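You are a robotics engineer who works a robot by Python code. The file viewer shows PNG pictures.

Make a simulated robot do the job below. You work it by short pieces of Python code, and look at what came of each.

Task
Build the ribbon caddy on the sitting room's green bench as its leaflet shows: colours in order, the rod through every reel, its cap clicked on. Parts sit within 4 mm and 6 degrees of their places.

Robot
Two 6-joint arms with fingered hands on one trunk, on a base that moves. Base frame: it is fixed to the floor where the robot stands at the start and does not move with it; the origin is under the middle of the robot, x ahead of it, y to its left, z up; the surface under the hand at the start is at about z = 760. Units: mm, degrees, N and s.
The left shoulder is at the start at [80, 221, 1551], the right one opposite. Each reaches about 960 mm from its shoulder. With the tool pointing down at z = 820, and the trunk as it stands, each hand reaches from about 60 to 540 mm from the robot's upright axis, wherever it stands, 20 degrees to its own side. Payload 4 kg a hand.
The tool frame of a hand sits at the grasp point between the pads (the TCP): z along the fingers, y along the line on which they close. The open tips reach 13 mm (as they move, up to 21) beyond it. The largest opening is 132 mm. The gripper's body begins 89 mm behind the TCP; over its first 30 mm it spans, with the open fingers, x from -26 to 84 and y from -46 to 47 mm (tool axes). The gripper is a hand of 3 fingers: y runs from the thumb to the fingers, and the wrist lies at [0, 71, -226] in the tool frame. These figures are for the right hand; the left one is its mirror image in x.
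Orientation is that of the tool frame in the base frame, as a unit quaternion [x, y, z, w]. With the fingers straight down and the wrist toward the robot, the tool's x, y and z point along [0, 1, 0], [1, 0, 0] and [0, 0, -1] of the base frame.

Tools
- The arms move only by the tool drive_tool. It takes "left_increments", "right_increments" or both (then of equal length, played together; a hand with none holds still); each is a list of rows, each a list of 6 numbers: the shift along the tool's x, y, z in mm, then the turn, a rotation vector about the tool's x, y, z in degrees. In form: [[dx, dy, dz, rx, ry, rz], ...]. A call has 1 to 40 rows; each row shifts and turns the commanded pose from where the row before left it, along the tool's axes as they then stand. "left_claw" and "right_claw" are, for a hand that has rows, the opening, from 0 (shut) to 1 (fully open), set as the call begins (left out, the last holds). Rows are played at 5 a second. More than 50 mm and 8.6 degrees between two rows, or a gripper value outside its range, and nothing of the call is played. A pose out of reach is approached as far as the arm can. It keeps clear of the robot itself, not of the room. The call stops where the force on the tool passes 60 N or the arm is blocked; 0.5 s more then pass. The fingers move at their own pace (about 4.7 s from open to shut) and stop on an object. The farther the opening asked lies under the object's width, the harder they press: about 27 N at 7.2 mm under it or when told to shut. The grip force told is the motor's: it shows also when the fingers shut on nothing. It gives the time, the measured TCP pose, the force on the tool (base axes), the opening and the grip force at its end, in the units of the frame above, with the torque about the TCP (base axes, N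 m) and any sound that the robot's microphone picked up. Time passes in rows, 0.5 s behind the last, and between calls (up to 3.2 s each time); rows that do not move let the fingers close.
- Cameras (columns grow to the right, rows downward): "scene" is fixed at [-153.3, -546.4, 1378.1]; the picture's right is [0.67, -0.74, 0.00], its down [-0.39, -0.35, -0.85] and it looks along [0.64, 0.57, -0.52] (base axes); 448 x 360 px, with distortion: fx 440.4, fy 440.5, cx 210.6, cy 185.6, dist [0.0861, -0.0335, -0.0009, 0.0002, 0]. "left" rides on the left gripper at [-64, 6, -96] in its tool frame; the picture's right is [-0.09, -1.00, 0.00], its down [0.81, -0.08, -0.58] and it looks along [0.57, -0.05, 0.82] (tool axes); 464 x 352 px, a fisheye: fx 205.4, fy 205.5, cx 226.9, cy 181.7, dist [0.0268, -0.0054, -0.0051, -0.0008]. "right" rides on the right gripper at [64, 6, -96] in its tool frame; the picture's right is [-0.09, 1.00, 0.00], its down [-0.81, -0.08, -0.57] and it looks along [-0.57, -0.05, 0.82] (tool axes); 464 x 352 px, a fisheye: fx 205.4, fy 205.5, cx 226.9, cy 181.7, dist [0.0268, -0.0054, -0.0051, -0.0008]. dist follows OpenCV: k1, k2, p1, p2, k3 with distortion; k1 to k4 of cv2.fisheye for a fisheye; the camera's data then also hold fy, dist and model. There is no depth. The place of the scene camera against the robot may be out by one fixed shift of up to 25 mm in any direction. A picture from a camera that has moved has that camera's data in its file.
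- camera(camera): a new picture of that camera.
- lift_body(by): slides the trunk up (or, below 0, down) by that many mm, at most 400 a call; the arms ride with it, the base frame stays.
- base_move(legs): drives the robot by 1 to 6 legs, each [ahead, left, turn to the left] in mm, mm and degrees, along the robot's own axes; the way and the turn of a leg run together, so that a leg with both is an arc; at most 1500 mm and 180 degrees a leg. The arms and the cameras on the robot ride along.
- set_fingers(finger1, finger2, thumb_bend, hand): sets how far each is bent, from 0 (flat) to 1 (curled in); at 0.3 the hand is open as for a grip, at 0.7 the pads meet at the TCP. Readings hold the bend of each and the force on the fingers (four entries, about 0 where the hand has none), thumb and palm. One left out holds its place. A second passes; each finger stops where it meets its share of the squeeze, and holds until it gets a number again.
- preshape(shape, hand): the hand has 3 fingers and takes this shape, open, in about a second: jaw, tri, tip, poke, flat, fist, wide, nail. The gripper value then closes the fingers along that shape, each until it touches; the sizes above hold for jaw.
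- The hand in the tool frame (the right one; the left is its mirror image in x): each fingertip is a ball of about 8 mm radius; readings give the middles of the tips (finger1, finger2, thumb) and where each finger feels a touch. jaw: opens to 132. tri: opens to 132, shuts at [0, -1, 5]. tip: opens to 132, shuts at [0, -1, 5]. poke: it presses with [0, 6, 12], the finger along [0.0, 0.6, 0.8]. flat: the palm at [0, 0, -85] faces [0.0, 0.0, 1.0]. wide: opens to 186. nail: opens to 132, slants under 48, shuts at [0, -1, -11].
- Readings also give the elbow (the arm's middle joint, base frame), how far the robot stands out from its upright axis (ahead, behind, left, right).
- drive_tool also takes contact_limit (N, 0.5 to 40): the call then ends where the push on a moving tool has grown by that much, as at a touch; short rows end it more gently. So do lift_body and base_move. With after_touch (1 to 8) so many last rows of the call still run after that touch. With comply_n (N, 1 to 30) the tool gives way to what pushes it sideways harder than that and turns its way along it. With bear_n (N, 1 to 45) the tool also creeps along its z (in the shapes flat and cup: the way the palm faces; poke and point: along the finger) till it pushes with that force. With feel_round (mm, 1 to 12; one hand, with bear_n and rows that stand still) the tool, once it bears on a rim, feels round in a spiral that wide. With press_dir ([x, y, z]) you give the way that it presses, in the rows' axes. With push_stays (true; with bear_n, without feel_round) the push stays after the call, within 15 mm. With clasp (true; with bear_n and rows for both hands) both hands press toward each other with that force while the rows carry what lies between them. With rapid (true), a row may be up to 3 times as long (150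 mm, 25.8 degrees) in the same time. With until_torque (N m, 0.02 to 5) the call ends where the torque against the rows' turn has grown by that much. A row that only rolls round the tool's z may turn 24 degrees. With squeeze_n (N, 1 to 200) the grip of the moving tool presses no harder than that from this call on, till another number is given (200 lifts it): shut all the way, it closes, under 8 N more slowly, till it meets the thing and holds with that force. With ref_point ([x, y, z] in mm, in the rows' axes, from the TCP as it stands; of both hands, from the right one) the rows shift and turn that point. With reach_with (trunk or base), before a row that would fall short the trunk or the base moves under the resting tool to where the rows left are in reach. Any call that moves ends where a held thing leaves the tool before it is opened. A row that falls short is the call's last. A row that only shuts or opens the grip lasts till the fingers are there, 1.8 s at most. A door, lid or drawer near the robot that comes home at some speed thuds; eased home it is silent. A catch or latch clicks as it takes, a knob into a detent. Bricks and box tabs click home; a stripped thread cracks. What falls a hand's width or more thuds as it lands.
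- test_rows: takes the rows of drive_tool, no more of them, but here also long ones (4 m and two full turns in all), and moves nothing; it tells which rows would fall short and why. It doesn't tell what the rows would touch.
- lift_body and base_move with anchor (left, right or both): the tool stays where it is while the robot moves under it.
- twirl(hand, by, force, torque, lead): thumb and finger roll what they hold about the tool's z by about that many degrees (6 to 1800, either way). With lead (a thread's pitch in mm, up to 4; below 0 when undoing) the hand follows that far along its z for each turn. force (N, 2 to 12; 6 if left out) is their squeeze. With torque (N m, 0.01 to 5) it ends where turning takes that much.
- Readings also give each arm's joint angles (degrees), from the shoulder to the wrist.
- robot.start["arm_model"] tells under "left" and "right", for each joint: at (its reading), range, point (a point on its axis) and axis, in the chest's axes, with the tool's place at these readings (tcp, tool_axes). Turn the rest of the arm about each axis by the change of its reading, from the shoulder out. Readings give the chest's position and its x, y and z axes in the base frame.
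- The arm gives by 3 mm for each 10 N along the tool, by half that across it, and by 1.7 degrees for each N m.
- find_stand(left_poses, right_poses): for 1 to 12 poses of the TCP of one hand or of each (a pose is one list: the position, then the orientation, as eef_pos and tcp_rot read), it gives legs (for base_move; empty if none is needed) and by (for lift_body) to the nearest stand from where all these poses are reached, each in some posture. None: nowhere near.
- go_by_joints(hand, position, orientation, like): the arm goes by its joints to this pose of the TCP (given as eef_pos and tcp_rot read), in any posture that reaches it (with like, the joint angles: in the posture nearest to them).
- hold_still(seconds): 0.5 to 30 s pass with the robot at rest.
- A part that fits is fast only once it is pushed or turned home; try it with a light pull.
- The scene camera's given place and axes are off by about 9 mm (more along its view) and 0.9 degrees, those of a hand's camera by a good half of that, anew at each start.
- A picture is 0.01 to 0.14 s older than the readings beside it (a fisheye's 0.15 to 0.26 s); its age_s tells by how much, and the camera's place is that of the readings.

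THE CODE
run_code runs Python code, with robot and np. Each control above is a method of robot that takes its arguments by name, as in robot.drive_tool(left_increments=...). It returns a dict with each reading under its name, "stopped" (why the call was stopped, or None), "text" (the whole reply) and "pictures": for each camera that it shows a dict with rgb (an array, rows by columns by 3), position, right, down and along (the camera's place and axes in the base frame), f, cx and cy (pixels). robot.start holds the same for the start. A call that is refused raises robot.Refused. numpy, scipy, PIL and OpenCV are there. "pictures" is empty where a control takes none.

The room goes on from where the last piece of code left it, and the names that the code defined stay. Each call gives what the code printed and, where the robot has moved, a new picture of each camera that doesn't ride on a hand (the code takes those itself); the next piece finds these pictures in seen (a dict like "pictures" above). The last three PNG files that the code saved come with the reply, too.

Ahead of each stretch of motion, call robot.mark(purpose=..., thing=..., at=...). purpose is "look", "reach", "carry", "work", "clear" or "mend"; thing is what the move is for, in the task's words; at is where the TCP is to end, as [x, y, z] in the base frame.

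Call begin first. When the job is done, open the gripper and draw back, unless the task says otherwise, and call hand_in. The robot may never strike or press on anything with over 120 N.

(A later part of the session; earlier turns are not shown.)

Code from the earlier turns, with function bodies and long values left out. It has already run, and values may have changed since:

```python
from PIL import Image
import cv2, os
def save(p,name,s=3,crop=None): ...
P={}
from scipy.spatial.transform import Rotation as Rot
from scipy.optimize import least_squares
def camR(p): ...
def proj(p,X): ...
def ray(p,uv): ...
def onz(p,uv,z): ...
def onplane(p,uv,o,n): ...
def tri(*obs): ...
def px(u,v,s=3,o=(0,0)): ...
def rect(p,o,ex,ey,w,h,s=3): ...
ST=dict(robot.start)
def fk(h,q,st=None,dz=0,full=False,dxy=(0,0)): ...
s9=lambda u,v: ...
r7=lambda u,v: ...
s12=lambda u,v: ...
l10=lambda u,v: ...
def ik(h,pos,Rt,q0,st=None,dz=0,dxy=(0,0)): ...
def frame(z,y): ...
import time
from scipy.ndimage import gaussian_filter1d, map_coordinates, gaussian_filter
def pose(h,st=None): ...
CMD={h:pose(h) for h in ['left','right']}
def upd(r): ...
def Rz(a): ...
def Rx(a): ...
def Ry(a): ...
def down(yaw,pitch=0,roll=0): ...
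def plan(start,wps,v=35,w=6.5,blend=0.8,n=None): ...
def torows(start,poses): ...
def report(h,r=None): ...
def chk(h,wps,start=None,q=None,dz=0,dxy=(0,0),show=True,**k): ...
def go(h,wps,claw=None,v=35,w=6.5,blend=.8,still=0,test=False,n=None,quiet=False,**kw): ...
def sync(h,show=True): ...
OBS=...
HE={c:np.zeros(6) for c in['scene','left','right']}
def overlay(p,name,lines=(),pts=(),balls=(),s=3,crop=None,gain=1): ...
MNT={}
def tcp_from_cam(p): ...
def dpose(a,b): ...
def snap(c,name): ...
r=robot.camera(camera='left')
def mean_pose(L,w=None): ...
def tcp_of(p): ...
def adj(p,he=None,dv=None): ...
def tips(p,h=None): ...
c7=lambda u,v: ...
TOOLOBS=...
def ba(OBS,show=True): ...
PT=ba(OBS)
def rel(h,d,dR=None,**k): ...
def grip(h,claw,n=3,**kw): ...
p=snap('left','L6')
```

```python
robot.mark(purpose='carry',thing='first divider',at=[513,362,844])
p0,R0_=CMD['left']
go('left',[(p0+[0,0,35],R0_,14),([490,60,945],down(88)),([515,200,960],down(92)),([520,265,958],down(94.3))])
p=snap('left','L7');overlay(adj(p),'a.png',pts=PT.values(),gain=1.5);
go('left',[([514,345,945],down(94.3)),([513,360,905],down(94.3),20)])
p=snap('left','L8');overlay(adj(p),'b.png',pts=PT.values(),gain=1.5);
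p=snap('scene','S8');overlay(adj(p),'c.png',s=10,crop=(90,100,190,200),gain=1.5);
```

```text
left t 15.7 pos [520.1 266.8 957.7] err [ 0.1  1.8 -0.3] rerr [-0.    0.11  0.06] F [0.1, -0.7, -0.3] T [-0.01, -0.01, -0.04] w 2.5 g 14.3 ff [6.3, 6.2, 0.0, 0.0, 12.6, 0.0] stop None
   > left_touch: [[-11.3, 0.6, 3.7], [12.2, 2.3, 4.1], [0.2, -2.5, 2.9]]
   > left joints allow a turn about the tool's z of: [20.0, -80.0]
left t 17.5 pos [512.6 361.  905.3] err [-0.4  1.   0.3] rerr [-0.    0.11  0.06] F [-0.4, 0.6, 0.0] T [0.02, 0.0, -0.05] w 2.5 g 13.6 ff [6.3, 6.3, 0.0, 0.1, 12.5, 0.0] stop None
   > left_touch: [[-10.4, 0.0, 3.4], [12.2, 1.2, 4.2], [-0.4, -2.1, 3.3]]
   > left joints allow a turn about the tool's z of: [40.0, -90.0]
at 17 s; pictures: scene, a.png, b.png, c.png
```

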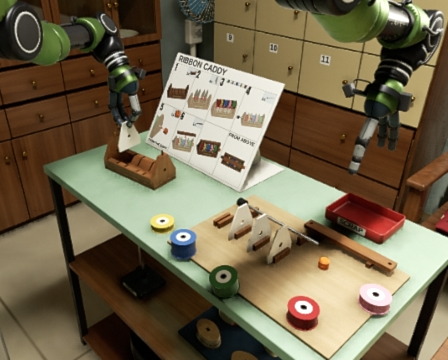

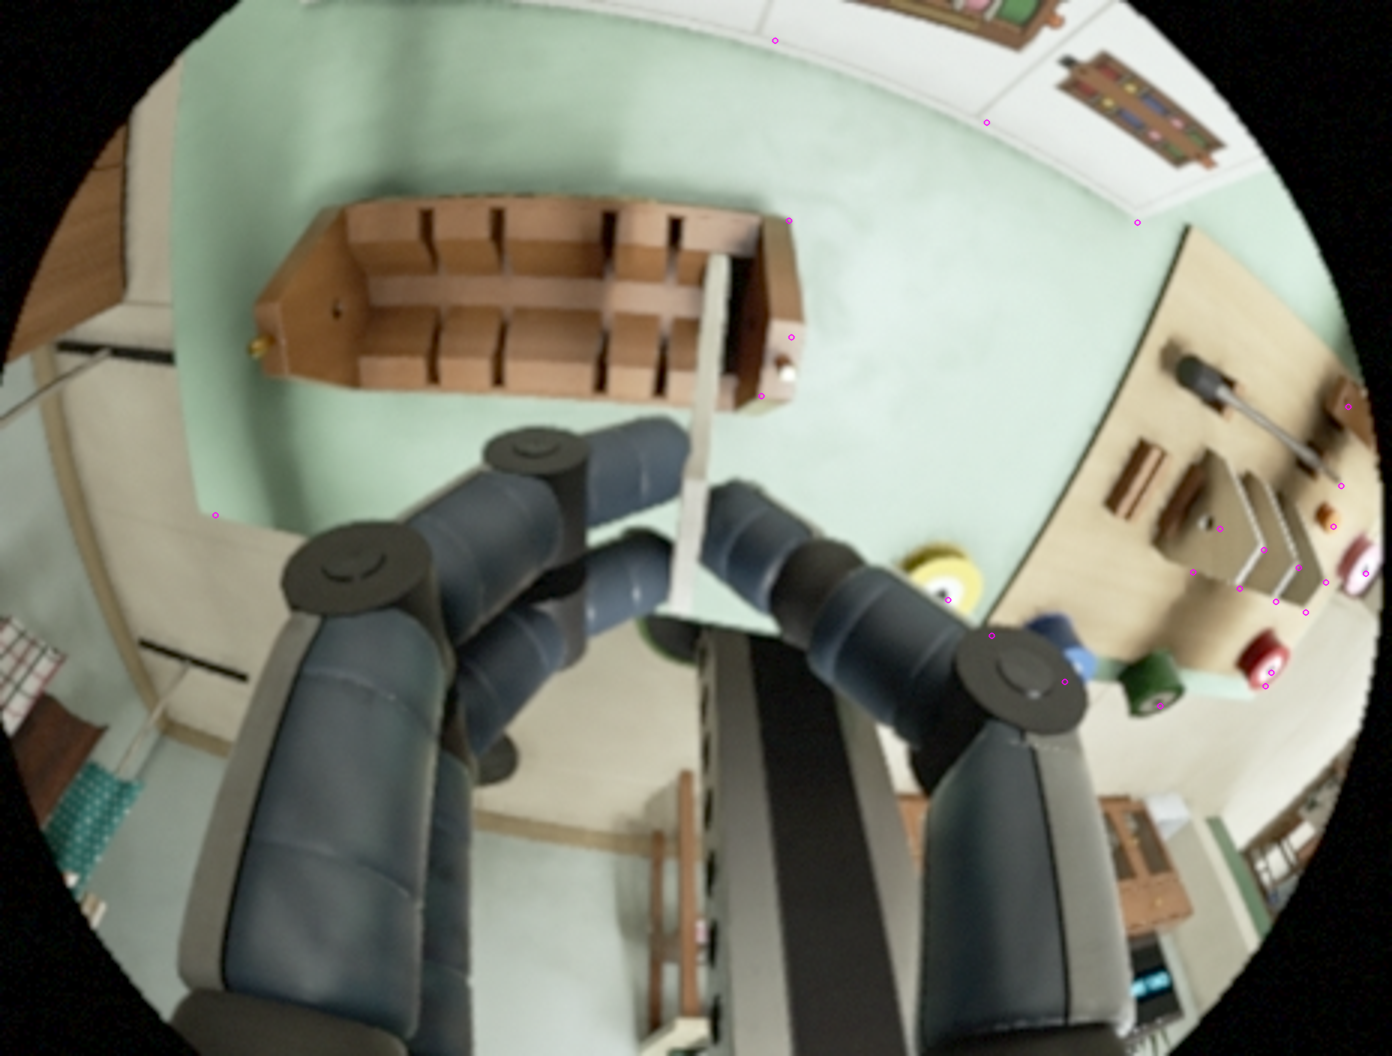

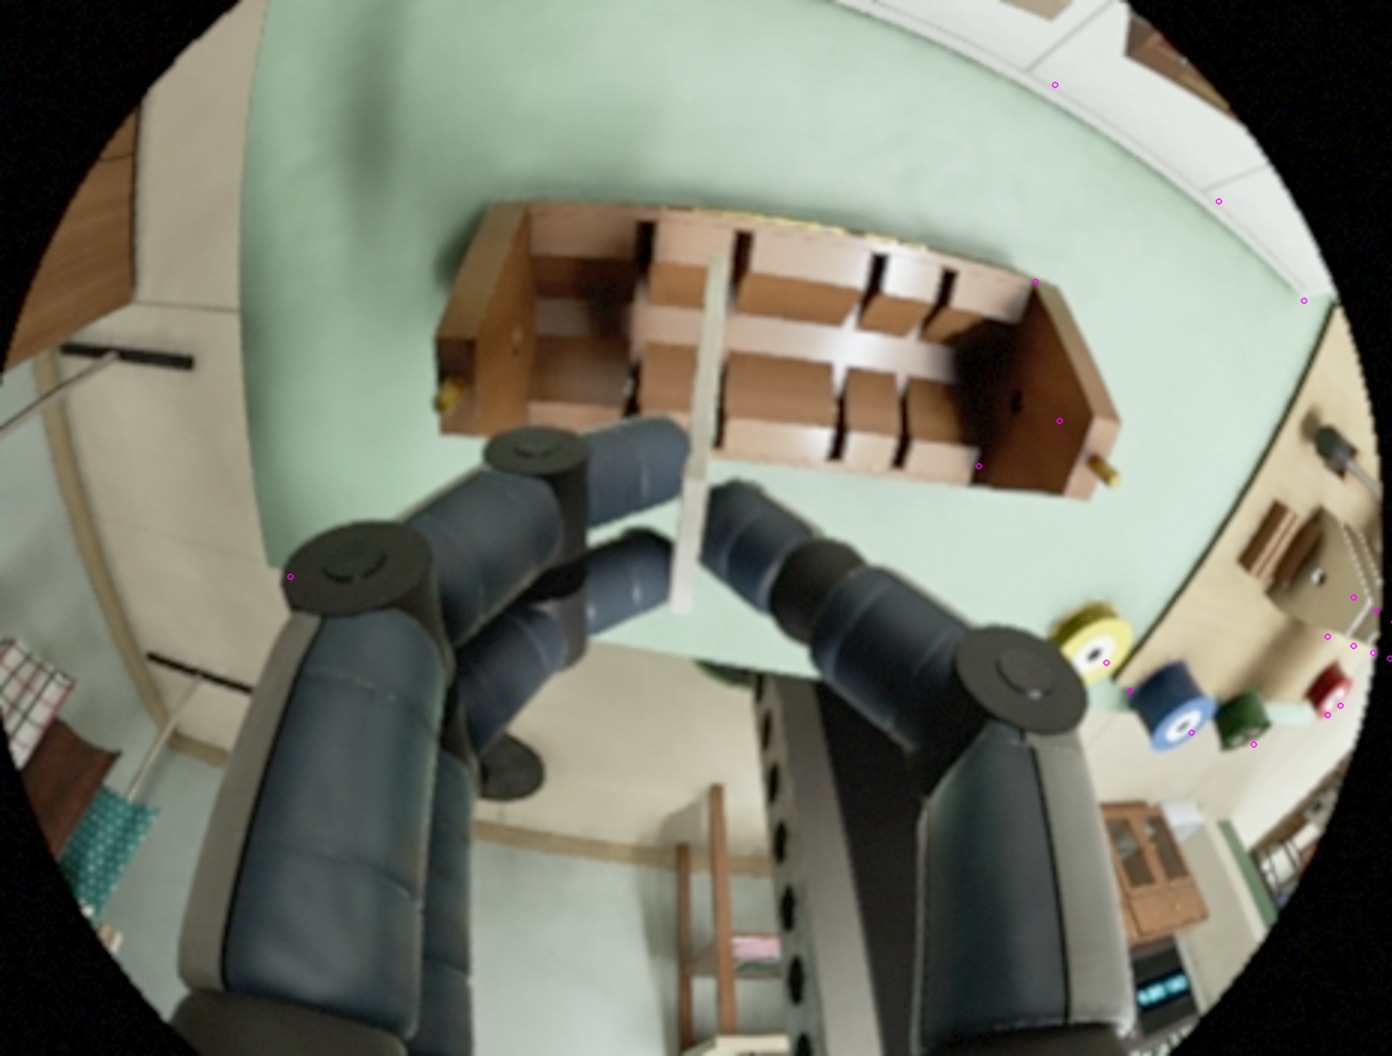

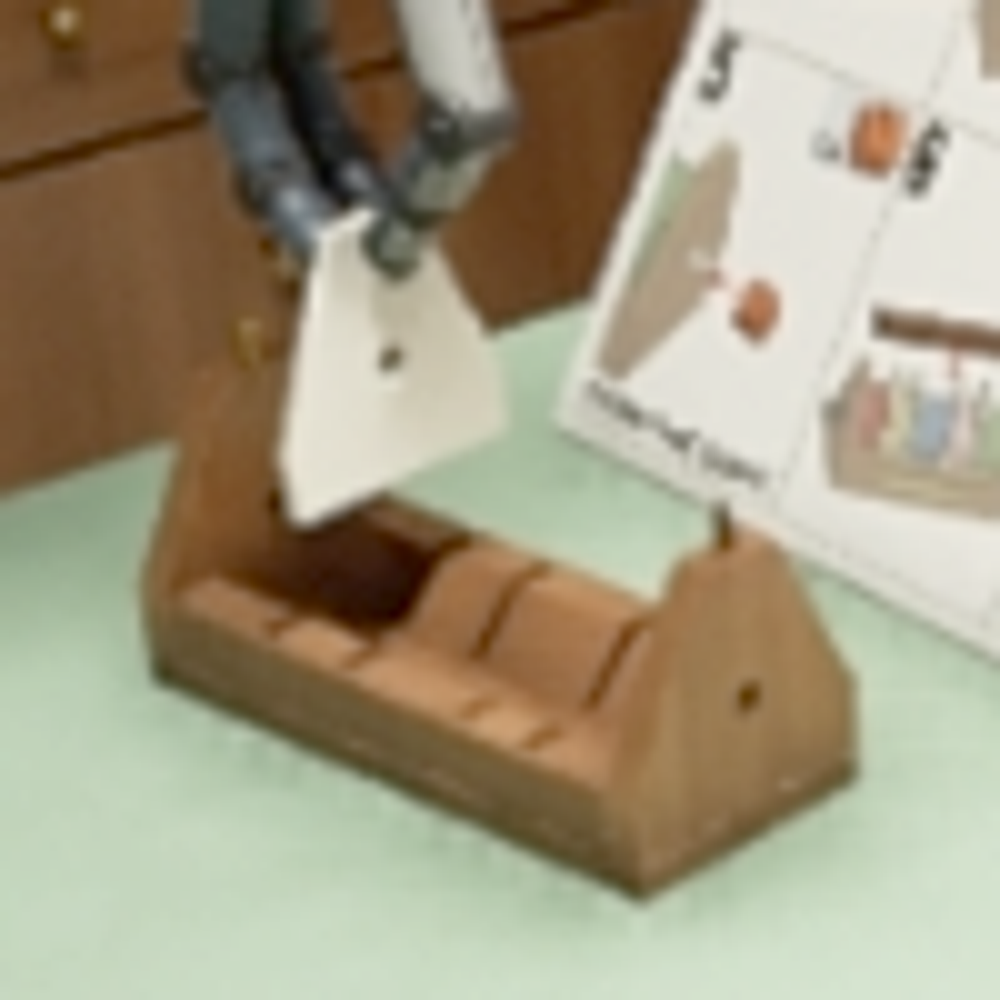

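```python
p=snap('left','L8b');print(np.abs(p['rgb'].astype(float)-P['L8']['rgb']).mean(),p['position'],P['L8']['position'],ST['robot x, y, heading'],ST['chest position'],ST['chest axes'])
for v in ['L5','L6','L7','L8']:
    print(v,dpose(pose('left',P[v]['st']),P[v]['cmd']),dpose(tcp_from_cam(P[v]),P[v]['cmd']),dpose(fk('left',P[v]['st']['left_joint angles'],P[v]['st']),P[v]['cmd']))
overlay(adj(p),'a.png',pts=PT.values(),gain=1.3,s=6,crop=(135,55,385,215));
overlay(adj(P['L7']),'b.png',pts=PT.values(),gain=1.3,s=7,crop=(75,50,285,160));
overlay(adj(P['L2']),'c.png',pts=PT.values(),gain=1.8,s=9,crop=(165,110,315,245));
```

```text
4.456878183777429 [ 575.   371.5 1000.7] [ 575.   371.5 1000.7] [-0.4, -2.5, 0.0] [5.4, 0.0, 1551.0] [[1.0, 0.0, -0.0032], [0.0, 1.0, -0.0004], [0.0032, 0.0004, 1.0]]
L5 [-0.8   0.1   0.3  -0.11  0.    0.06] [-0.36 -0.91 -2.07 -0.06 -0.06  0.16] [-3.33  0.38  1.16 -0.1  -0.28  0.1 ]
L6 [-0.7  -0.1   0.3   0.    0.    0.06] [-0.17 -1.47 -0.33 -0.03 -0.12  0.26] [-3.32  0.2   1.42 -0.05 -0.3   0.11]
L7 [ 0.1   1.8  -0.3  -0.    0.11  0.06] [-1.09  0.08 -0.27 -0.08  0.19  0.05] [-4.44  1.18  0.79 -0.11 -0.06  0.05]
L8 [-0.4   1.    0.3  -0.    0.11  0.06] [-1.44  0.47 -0.22 -0.07  0.06  0.17] [-2.31 -0.22  2.85 -0.11 -0.18  0.08]
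at 17 s; pictures: a.png, b.png, c.png
```

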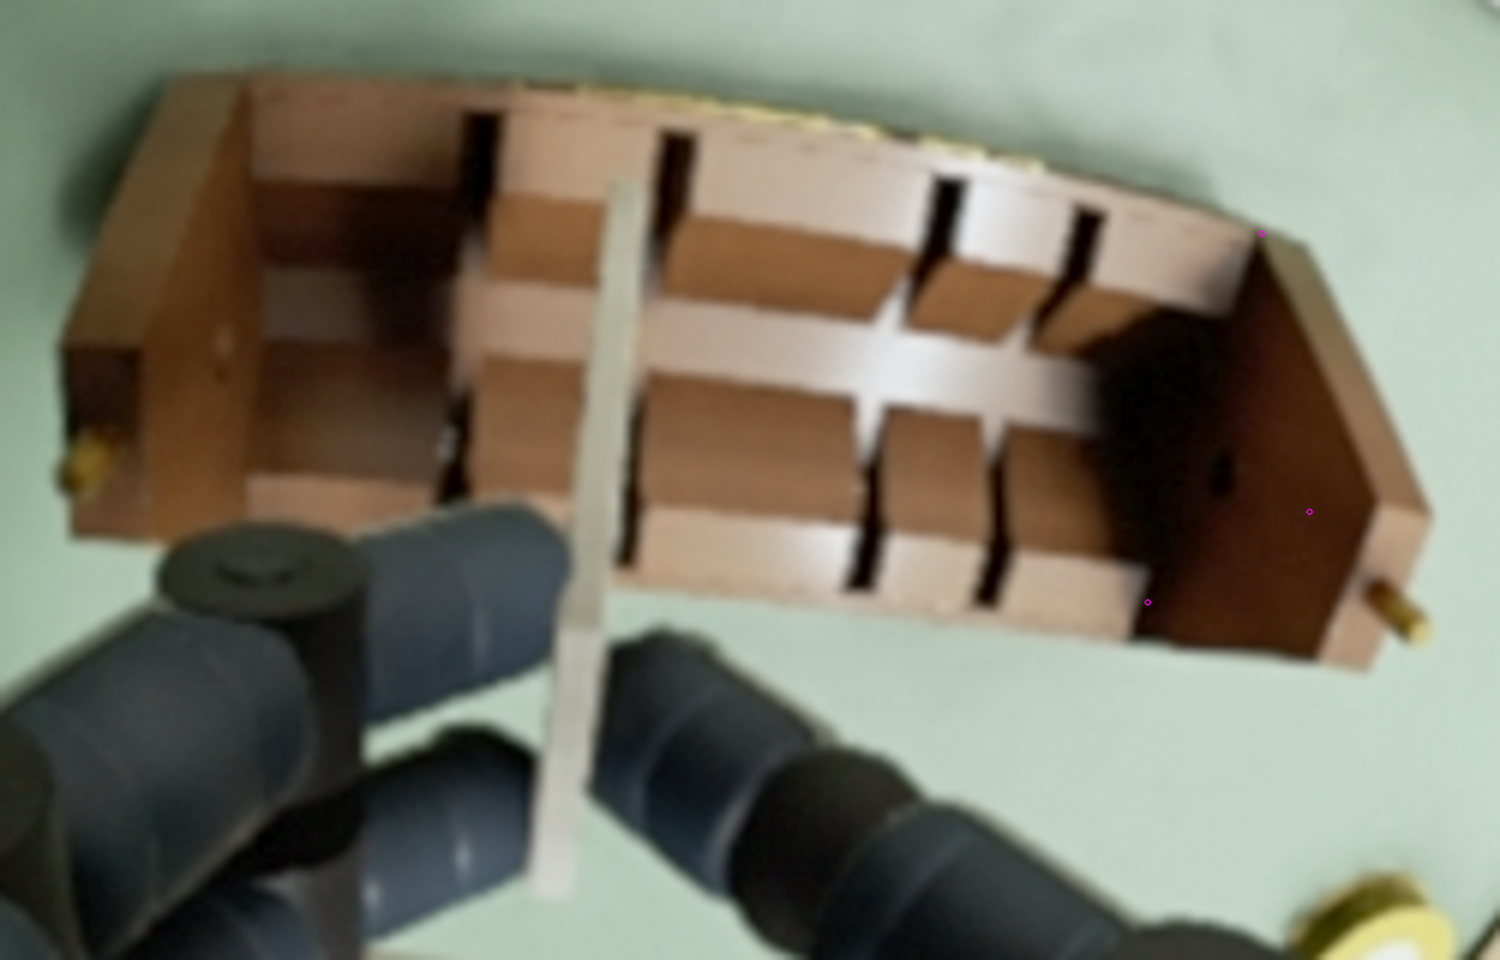

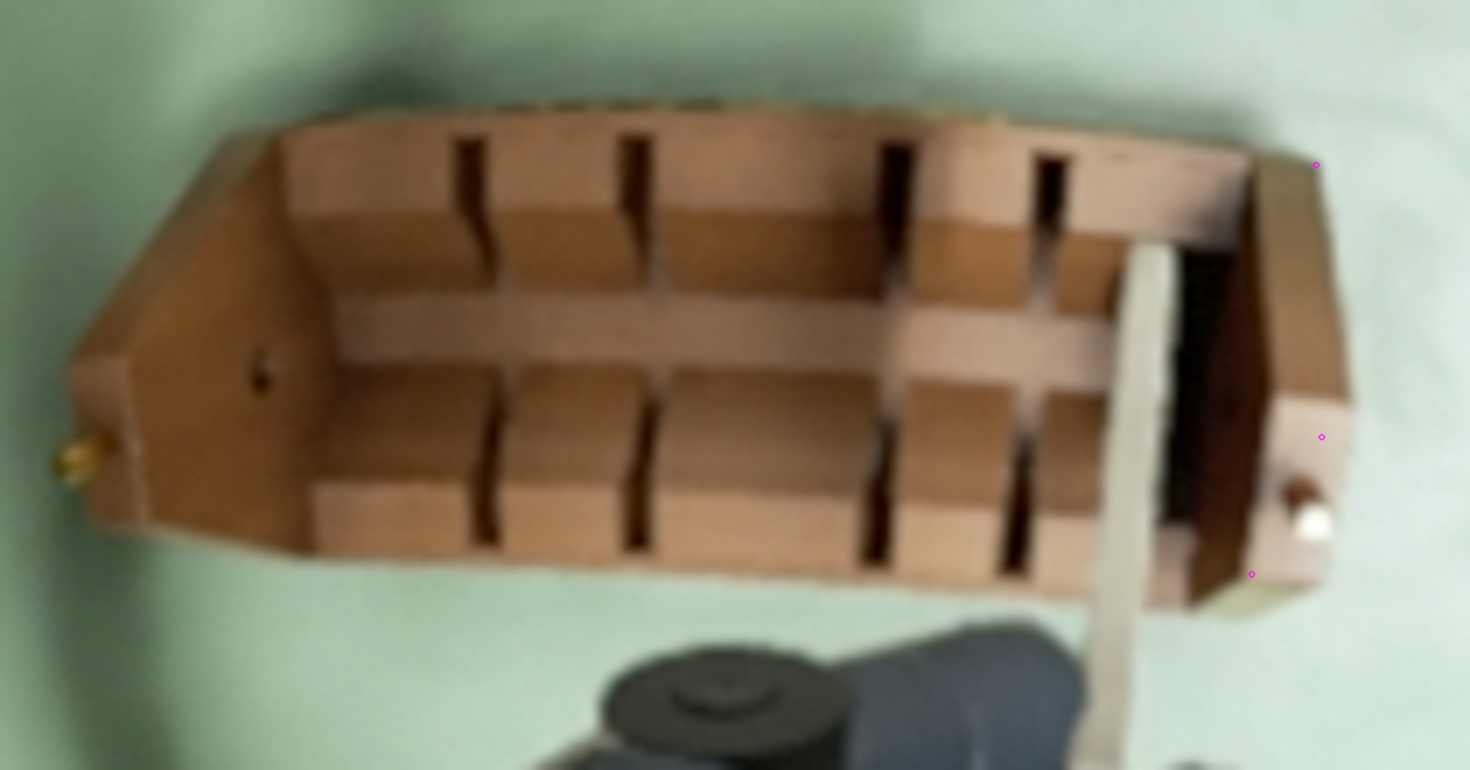

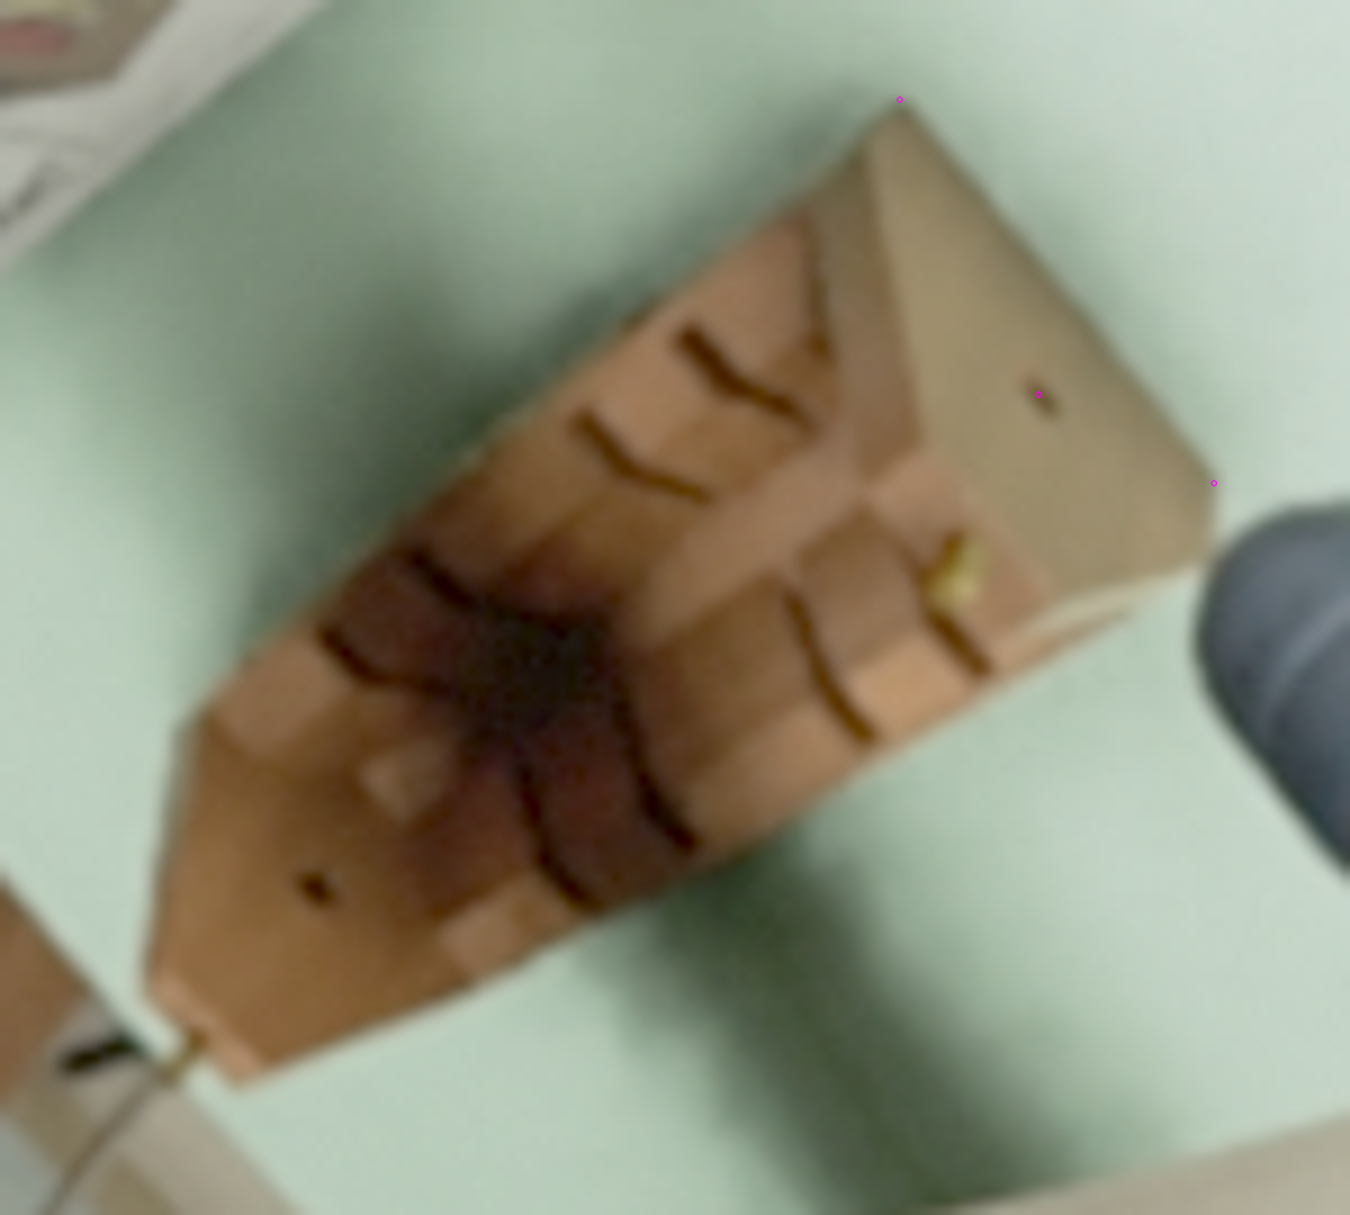

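```python
def add(v,s,o,**k): OBS.setdefault(v,{}).update({n:px(*a,s,o) for n,a in k.items()})
add('L8',6,(135,55),s1f=(1090,208),s2f=(950,177),s3f=(678,131),s4f=(482,111),s1n=(987,607),s2n=(859,592),s3n=(625,567),w1fi=(1380,505),w1fo=(1433,514),w1ni=(1318,662),w1no=(1368,670),p1=(1418,630),w2fi=(140,347),w2fo=(60,346),w2ni=(146,540),w2no=(72,537),p2=(78,475))
add('L8',3,(0,0),g2=(1030,70),g1=(1202,191),BR=(1305,296),yellow=(1094,654),tc=(268,564),blue=(1183,726),mat3=(1117,683),mat4=(1336,305))
add('L7',7,(75,50),s1f=(1052,154),s2f=(898,141),s3f=(636,134),s4f=(471,135),s1n=(1013,577),s2n=(875,568),s3n=(638,552),s4n=(486,547),w1fi=(1275,397),w1fo=(1352,403),w1ni=(1250,583),w1no=(1326,586),p1=(1312,522),w2fi=(125,355),w2fo=(70,360),w2ni=(148,526),w2no=(92,524),p2=(72,465),hole2i=(262,372))
add('L7',3,(0,0),g2=(760,34),g1=(977,117),BR=(1137,219),yellow=(942,596),tc=(200,511),mat4=(1190,226),d2b=(1260,545),d3b=(1295,565),d4b=(1323,580),red=(1269,669))
add('L2',9,(165,110),s1f=(682,332),s2f=(578,414),s3f=(408,553),s4f=(322,630),s1n=(990,672),s2n=(872,743),s3n=(692,850),s4n=(593,910),w1fi=(862,493),w1fo=(922,440),w1no=(1060,595),w2fi=(160,972),w2ni=(265,1068),hole2i=(315,888),p1=(945,592),p2=(168,1075))
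add('scene0',10,(90,100),p1=(720,508),p2=(248,322),s4n=(268,633),s3n=(340,667),s2n=(465,718),s1n=(528,748),s4f=(470,540),s3f=(545,570))
OBS['scene0']['mat4']=s9(480,130);OBS['scene0']['BR']=s9(358,108)
add('left0',10,(360,130),s1f=(325,467),s2f=(258,607),s1n=(703,607),s2n=(635,740),s3n=(512,943),s4n=(425,1072),w1fo=(682,425),w1no=(838,490),w1ni=(802,560),w1fi=(655,497))
for v in OBS:P[v].pop('dv',None)
def ba2(OBS,sp=.45,sr=.08,si=1e-3,commit=False):
    names=sorted({n for o in OBS.values() for n in o if sum(n in o2 for o2 in OBS.values())>1})
    X0=np.array([tri(*[(adj(P[v]),OBS[v][n]) for v in OBS if n in OBS[v]])[0] for n in names]);cs=list(HE);vs=list(OBS)
    def f(x,det=False):
        I=x[-4:];x=x[:-4]
        he=x[:18].reshape(3,6);dv=x[18:18+6*len(vs)].reshape(-1,6);X=x[18+6*len(vs):].reshape(-1,3);r=[]
        for i,v in enumerate(vs):
            ns=[n for n in OBS[v] if n in names];q=adj(P[v],he[cs.index(P[v]['cam'])],dv[i])
            if q['cam']=='left': q['f']+=I[0];q['fy']+=I[0];q['cx']+=I[1];q['cy']+=I[2];q['dist']=q['dist']+[I[3]*.01,0,0,0]
            e=proj(q,X[[names.index(n) for n in ns]])-np.array([OBS[v][n] for n in ns]);r.append(e.ravel()/.4)
            if det:print(v,dv[i],round(e.std(),2),{n:round(float(np.linalg.norm(k)),1) for n,k in zip(ns,e) if np.linalg.norm(k)>.9})
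            for v2,Xt,uv in TOOLOBS:
                if v2==v: e=proj(q,q['T'][0]+q['T'][1]@Xt)-uv;r.append(e/[1.,2.5])
        r+=[he[0]/[15,15,15,.9,.9,.9],he[1]/[3,3,4,.4,.4,.4],he[2]/[3,3,4,.4,.4,.4],(dv/([sp]*3+[sr]*3)).ravel(),I/si]
        return np.concatenate(r)
    s=least_squares(f,np.r_[np.concatenate([HE[c] for c in cs]),np.zeros(6*len(vs)),X0.ravel(),0,0,0,0],max_nfev=8,x_scale='jac');f(s.x,True)
    print('cost',s.cost,'I',s.x[-4:],s.x[:18].reshape(3,6))
    if commit:
        for i,c in enumerate(cs):HE[c]=s.x[6*i:6*i+6]
        for i,v in enumerate(vs):P[v]['dv']=s.x[18+6*i:24+6*i]
    return dict(zip(names,s.x[18+6*len(vs):-4].reshape(-1,3)))
t=time.time()
A1=ba2(OBS);A2=ba2(OBS,si=3);A3=ba2(OBS,sp=3,sr=.5);print(time.time()-t)
for n in A1:print(n,A1[n],A2[n],A3[n])
```

```text
scene0 [ 0.  0. -0. -0.  0. -0.] 0.25 {}
right0 [ 0.02  0.03  0.02 -0.01  0.01  0.  ] 0.29 {}
left0 [-0.74 -0.38  0.16 -0.02  0.15  0.08] 0.22 {}
L1 [-0.28 -0.38  0.01 -0.05  0.02  0.05] 0.3 {}
L2 [ 1.47  0.91 -0.12  0.12 -0.19 -0.31] 0.32 {'tc': 1.2}
L3 [ 0.56  1.48 -0.31  0.18 -0.08 -0.14] 0.31 {}
L4 [-0.64 -0.29  0.07  0.    0.04  0.04] 0.22 {}
L5 [ 0.36 -1.12 -0.18 -0.03 -0.04  0.13] 0.22 {}
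L8 [-0.62 -0.44  0.95 -0.17  0.11  0.08] 0.26 {}
L7 [-0.11  0.23 -0.59 -0.06  0.02  0.01] 0.25 {}
cost 143.86413268081003 I [ 0.  0. -0.  0.] [[ -0.57  17.08 -27.04   0.66   0.06  -0.49]
 [ -0.69  -0.37  10.75   0.35   0.07   0.19]
 [  0.95  -0.65  -2.59  -0.15  -0.02  -0.18]]
scene0 [-0.  0. -0. -0. -0.  0.] 0.25 {}
right0 [ 0.03  0.02  0.02 -0.    0.01  0.  ] 0.29 {}
left0 [-0.76 -0.39  0.14 -0.02  0.15  0.08] 0.22 {}
L1 [-0.29 -0.37  0.02 -0.05  0.03  0.05] 0.3 {}
L2 [ 1.47  0.93 -0.11  0.13 -0.18 -0.29] 0.32 {'tc': 1.1}
L3 [ 0.55  1.47 -0.27  0.17 -0.09 -0.15] 0.31 {}
L4 [-0.66 -0.29  0.05 -0.    0.04  0.02] 0.22 {}
L5 [ 0.35 -1.11 -0.23 -0.03 -0.04  0.13] 0.21 {}
L8 [-0.61 -0.45  0.94 -0.17  0.11  0.1 ] 0.26 {}
L7 [-0.05  0.21 -0.55 -0.07  0.02  0.02] 0.25 {}
cost 142.55967212443997 I [ 0.18  1.33  0.05 -0.02] [[ -1.06  16.79 -27.43   0.64   0.08  -0.46]
 [ -0.64  -0.35  10.53   0.35   0.42   0.21]
 [  1.15  -0.4   -2.56  -0.12  -0.05  -0.17]]
scene0 [-0.  0.  0. -0.  0.  0.] 0.23 {}
right0 [ 0.61  1.27  0.87 -0.06  0.21  0.09] 0.29 {}
left0 [-0.2  -0.53 -1.49  0.13  0.33  0.08] 0.18 {}
L1 [-0.04 -1.12 -1.16  0.03  0.07  0.07] 0.19 {}
L2 [ 1.54  1.44  0.14  0.06 -0.35 -0.56] 0.27 {}
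L3 [ 0.97  1.83  0.27  0.25 -0.07 -0.26] 0.29 {}
L4 [-0.99  0.15  0.5   0.09 -0.05  0.06] 0.21 {}
L5 [-0.2  -0.6   0.48  0.01 -0.21  0.2 ] 0.19 {}
L8 [-0.7  -1.48  1.09 -0.3   0.19  0.15] 0.24 {'BR': 0.9}
L7 [-0.24 -0.24 -0.71 -0.12 -0.04  0.03] 0.25 {}
cost 78.43583084443144 I [0. 0. 0. 0.] [[  1.    13.44 -21.87   0.62  -0.02  -0.37]
 [ -0.37  -0.28   8.81   0.13   0.03   0.19]
 [  0.49  -0.58  -2.62  -0.03  -0.05  -0.12]]
2.8051586151123047
BR [622.02  45.73 760.63] [622.3   45.84 760.37] [621.67  45.99 763.9 ]
TL [ 806.72  455.45 1021.11] [ 806.94  455.19 1021.08] [ 804.69  451.99 1023.17]
blue [344.62 -21.36 801.71] [344.54 -21.23 801.64] [345.9  -20.96 805.43]
cap [ 504.82 -271.23  780.71] [ 504.77 -271.27  780.51] [ 505.21 -269.15  783.84]
d1a [467.35 -18.52 840.41] [467.38 -18.52 840.42] [467.9  -18.21 843.41]
d1b [495.87 -20.61 839.62] [495.91 -20.62 839.64] [496.28 -20.28 842.59]
d2a [463.32 -73.58 840.92] [463.31 -73.59 840.9 ] [463.94 -72.91 843.92]
d2b [491.24 -75.69 839.77] [491.25 -75.73 839.74] [491.73 -75.04 842.75]
d3a [ 458.67 -129.82  840.01] [ 458.65 -129.8   840.03] [ 459.4  -128.78  843.04]
d3b [ 486.45 -131.6   839.93] [ 486.45 -131.6   839.92] [ 487.02 -130.53  842.93]
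d4a [ 455.1  -184.74  840.36] [ 455.04 -184.74  840.34] [ 455.88 -183.31  843.34]
d4b [ 481.71 -187.03  839.95] [ 481.65 -187.04  839.91] [ 482.36 -185.58  842.92]
fb [564.04 229.51 757.1 ] [564.09 229.51 757.17] [564.14 228.94 760.88]
g1 [634.1  154.45 767.7 ] [634.3  154.64 767.51] [633.93 154.15 770.68]
g2 [642.05 254.33 768.24] [642.19 254.59 768.06] [641.89 253.65 771.28]
green [ 315.28 -160.54  795.05] [ 315.1  -160.42  795.03] [ 316.51 -159.09  798.64]
h1 [ 594.8  -186.61  786.52] [ 594.91 -186.58  786.23] [ 594.54 -185.07  789.54]
h2 [ 579.72 -373.65  785.96] [ 579.7  -373.8   785.74] [ 579.62 -370.92  788.64]
hole [520.24 225.56 801.28] [520.3  225.57 801.27] [520.73 224.86 804.9 ]
hole2i [507.78 413.93 799.91] [507.82 413.98 799.89] [509.01 411.42 804.65]
mat [ 600.72 -412.1   759.62] [ 600.7  -412.28  759.35] [ 600.43 -409.09  762.36]
mat2 [ 311.46 -388.19  764.73] [ 311.24 -388.18  764.59] [ 312.84 -385.42  768.28]
mat3 [348.75  30.79 765.3 ] [348.69  30.89 765.18] [349.68  31.18 769.  ]
mat4 [633.65   8.69 762.08] [633.84   8.77 761.75] [633.38   9.23 765.36]
nb [477.21 223.6  756.99] [477.23 223.65 756.9 ] [477.55 223.31 760.46]
p1 [520.31 232.03 856.62] [520.39 232.03 856.66] [520.96 231.5  859.57]
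p2 [508.36 418.76 856.46] [508.44 418.74 856.53] [509.38 416.95 859.78]
pink [ 477.61 -390.81  787.03] [ 477.46 -390.9   786.8 ] [ 478.13 -388.    789.9 ]
red [ 354.72 -313.53  791.93] [ 354.44 -313.51  791.85] [ 356.05 -311.28  795.26]
rodtip [ 539.44 -236.5   785.43] [ 539.47 -236.52  785.2 ] [ 539.62 -234.64  788.54]
s1f [557.27 274.33 786.58] [557.35 274.39 786.54] [557.5  273.58 790.07]
s1n [478.02 268.4  786.42] [478.11 268.44 786.46] [478.84 267.65 790.2 ]
s2f [555.73 300.6  786.23] [555.79 300.68 786.2 ] [555.96 299.68 789.8 ]
s2n [476.36 294.96 786.95] [476.46 294.99 787.01] [477.2  294.04 790.78]
s3f [552.69 346.86 787.09] [552.75 346.95 787.08] [553.02 345.63 790.64]
s3n [473.55 340.66 787.42] [473.66 340.69 787.51] [474.46 339.41 791.36]
s4f [550.41 378.22 785.34] [550.44 378.31 785.34] [550.77 376.72 789.04]
s4n [470.73 372.78 786.16] [470.85 372.81 786.25] [471.77 371.18 790.3 ]
tc [353.98 568.36 753.46] [354.21 568.26 753.47] [355.83 565.36 757.9 ]
w1fi [533.71 238.59 843.92] [533.8  238.61 843.96] [534.21 237.98 846.82]
w1fo [535.25 227.6  844.  ] [535.34 227.61 844.02] [535.74 227.04 846.89]
w1ni [505.77 236.22 843.91] [505.87 236.24 843.98] [506.45 235.57 846.88]
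w1no [506.92 225.02 843.91] [507.   225.03 843.96] [507.59 224.46 846.94]
w2fi [522.11 414.73 844.37] [522.15 414.76 844.39] [522.98 412.91 847.85]
w2fo [521.4  425.3  845.19] [521.44 425.31 845.26] [522.07 423.6  848.09]
w2ni [493.64 413.9  842.69] [493.72 413.88 842.75] [494.78 412.07 846.27]
w2no [493.94 423.95 845.02] [493.99 423.95 845.05] [494.79 422.26 848.  ]
yellow [379.94  82.92 772.65] [379.93  83.01 772.64] [381.28  83.43 776.83]
at 17 s; pictures: none, as the robot has not moved
```

```python
PT=ba2(OBS,sp=2,sr=.4,commit=True)
def seg(a,b,n=None,m=.12):
    a=np.array(a,float);b=np.array(b,float);n=n or max(3,int(np.linalg.norm(b-a)/2));t=np.linspace(m,1-m,n)[:,None]
    return np.c_[a+(b-a)*t,np.tile((b-a)/np.linalg.norm(b-a),(n,1))]
def xf(E,o,R): return np.c_[E[:,:3]@R.T+o,E[:,3:]@R.T]
def findedges(q,E,rad=2.5,thr=5,mask=None):
    uv=proj(q,E[:,:3]);d=proj(q,E[:,:3]+.3*E[:,3:])-uv;d/=np.linalg.norm(d,axis=1,keepdims=True)+1e-9;n=np.c_[-d[:,1],d[:,0]]
    s=np.arange(-rad-.5,rad+.51,.125);pp=uv[:,None]+s[None,:,None]*n[:,None]
    im=np.array(q['rgb'],float)
    pr=np.stack([map_coordinates(gaussian_filter(im[...,c],.5),[pp[...,1],pp[...,0]],order=3,mode='nearest') for c in range(3)],-1)
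    g=np.linalg.norm(pr[:,8:]-pr[:,:-8],axis=-1);s=s[4:-4]
    ismax=np.zeros_like(g,bool);ismax[:,1:-1]=(g[:,1:-1]>=g[:,2:])&(g[:,1:-1]>=g[:,:-2])
    k=np.argmax(g*ismax*np.exp(-.5*(s/rad)**2),1);gm=(g*ismax)[np.arange(len(k)),k]
    H,W=im.shape[:2];ok=(gm>thr)&(uv[:,0]>3)&(uv[:,0]<W-4)&(uv[:,1]>3)&(uv[:,1]<H-4)
    if q['model']=='fisheye': ok&=np.hypot(uv[:,0]-q['cx'],uv[:,1]-q['cy'])<226
    if mask is not None: ok&=~mask[np.clip(np.round(uv[:,1]).astype(int),0,H-1),np.clip(np.round(uv[:,0]).astype(int),0,W-1)]
    return uv+s[k][:,None]*n,n,ok
def efit(model,x0,sig,rads=(3,2,1.5),masks=None,thr=5,extra=None):
    # model(x)-> list of (camera, edges)
    x0=np.array(x0,float);x=x0.copy();sig=np.array(sig,float)
    for rad in rads:
        M=[findedges(q,E,rad,thr,None if masks is None else masks[i]) for i,(q,E) in enumerate(model(x))]
        def f(x): return np.concatenate([(((proj(q,E[:,:3])-t)*n).sum(1))[ok]/.5 for (q,E),(t,n,ok) in zip(model(x),M)])
        def g(x):
            r=f(x);r=np.sign(r)*np.sqrt(np.log1p(r*r))
            return np.r_[r,(x-x0)/sig,[] if extra is None else extra(x)]
        s=least_squares(g,x,x_scale=sig,max_nfev=25);x=s.x
    efit.M=M;efit.sd=np.sqrt(np.diag(np.linalg.inv(s.jac.T@s.jac)));efit.res=np.median(np.abs(f(x)))*.5;efit.n=len(f(x))
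    return x
def showE(q,E,name,s=6,crop=None,gain=1.4,ok=None,pad=12):
    uv=proj(q,E[:,:3]);H,W=q['rgb'].shape[:2]
    if crop is None: crop=(max(0,uv[:,0].min()-pad),max(0,uv[:,1].min()-pad),min(W,uv[:,0].max()+pad),min(H,uv[:,1].max()+pad))
    crop=tuple(int(c) for c in crop);s=min(s,1500//(crop[2]-crop[0]));im=overlay(q,None,s=s,crop=crop,gain=gain)
    for i,u in enumerate((uv-crop[:2]+.5)*s-.5): cv2.circle(im,(int(u[0]*16),int(u[1]*16)),20,(0,255,255) if ok is None or ok[i] else (255,0,0),-1,cv2.LINE_AA,4)
    if name:Image.fromarray(im).save(name)
    return im
def fmask(p,poly=()):
    a=gaussian_filter(np.array(p['rgb'],float),(1,1,0));m=(a[...,2]>a[...,0]-4)&(a[...,1]<110)&(a[...,1]<a[...,2]+9)&(a.sum(-1)>50)
    m=m.astype('uint8');m[:130]=0
    for q in poly: cv2.fillPoly(m,[np.array(q,np.int32)],1)
    return cv2.dilate(m,np.ones((7,7),'uint8'))>0
# caddy shape: half width, slot half length, V half width, slot width, s1..s4, length, wall, rail z, top z, top half width, shoulder z
CS=np.array([43,40,24,5.5,45.6,71.9,117.6,149.3,198.5,11,30,87,14,30])
def caddyE(c,walls=True):
    W,SL,V,sw,s1,s2,s3,s4,L,t,zr,zt,tw,zs=c;E=[];ss=[s1,s2,s3,s4]
    for sg in(1,-1):
        for s in ss:
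            for e in(1,-1):E.append(seg([sg*V,s+e*sw/2,zr],[sg*SL,s+e*sw/2,zr],6,.2))
            E.append(seg([sg*SL,s-sw/2,zr],[sg*SL,s+sw/2,zr],2,.4))
        b=[t]+ss+[L-t]
        for i in range(5):E.append(seg([sg*V,b[i]+3,zr],[sg*V,b[i+1]-3,zr],6))
        for s in(0,t,L-t,L):E.append(seg([sg*W,s,zs],[sg*tw,s,zt],10)) if sg==1 and walls else None
        for s in(0,L-t):E.append(seg([sg*tw,s,zt],[sg*tw,s+t,zt],5,.2))
    E.append(seg([-W,t,zr],[-W,L-t,zr],30,.03))
    for s in(0,t,L-t,L):E.append(seg([-tw,s,zt],[tw,s,zt],10))
    return np.concatenate(E)
CP=np.array([520.9,225.4,760,3.7])
def cframe(c): return np.array(c[:3]),Rz(c[3])
DIVPOLY=[[(234,83),(245,83),(233,205),(221,205)]]
vs=['L7','L8','L2'];masks=[fmask(P[v],DIVPOLY if v!='L2' else ()) for v in vs]
def model(x):
    E=xf(caddyE(x[4:18]),*cframe(x[:4]))
    return [(adj(P[v],None,P[v]['dv']+x[18+6*i:24+6*i]),E) for i,v in enumerate(vs)]
x=efit(model,np.r_[CP,CS,np.zeros(18)],np.r_[2,2,.01,1,[2]*14,([.3]*3+[.08]*3)*3],masks=masks)
print(x[:4],x[4:18],x[18:].reshape(-1,6),efit.sd[:18],efit.res,efit.n)
for (q,E),M,n in zip(model(x),efit.M,'abc'):showE(q,E,n+'.png',ok=M[2],s=7)
CP=x[:4];CS=x[4:18]
for i,v in enumerate(vs):P[v]['dv']=P[v]['dv']+x[18+6*i:24+6*i]
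```

```text
scene0 [-0. -0. -0. -0.  0. -0.] 0.24 {}
right0 [ 0.36  0.59  0.45 -0.04  0.15  0.07] 0.29 {}
left0 [-0.25 -0.42 -1.    0.13  0.29  0.11] 0.18 {}
L1 [-0.08 -0.83 -0.55 -0.03  0.05  0.08] 0.2 {}
L2 [ 1.47  1.31  0.17  0.09 -0.34 -0.54] 0.27 {}
L3 [ 0.92  1.67  0.18  0.26 -0.07 -0.25] 0.29 {}
L4 [-0.98 -0.11  0.28  0.09 -0.04  0.06] 0.21 {}
L5 [-0.15 -0.84  0.16  0.01 -0.19  0.19] 0.19 {}
L8 [-0.69 -1.04  1.03 -0.3   0.19  0.15] 0.24 {'BR': 0.9}
L7 [-0.24  0.01 -0.71 -0.12 -0.04  0.03] 0.25 {}
cost 80.81204512623012 I [0. 0. 0. 0.] [[  0.86  14.89 -23.59   0.67  -0.01  -0.38]
 [ -0.37  -0.2    9.05   0.18   0.02   0.18]
 [  0.69  -0.56  -2.89  -0.04  -0.05  -0.14]]
[521.2  226.02 760.     3.82] [ 43.8   39.76  26.6    6.21  45.28  71.38 117.38 148.44 198.77  11.76  30.03  86.79  13.98  29.63] [[-0.19  0.02 -0.06 -0.04 -0.01 -0.01]
 [ 0.11 -0.02  0.03 -0.02 -0.02  0.01]
 [ 0.08 -0.01  0.04  0.07  0.01  0.01]] [0.25 0.23 0.01 0.06 0.14 0.14 0.08 0.09 0.16 0.19 0.26 0.31 0.41 0.11 0.5  0.41 0.08 0.68] 0.13061078668657183 791
at 17 s; pictures: a.png, b.png, c.png
```

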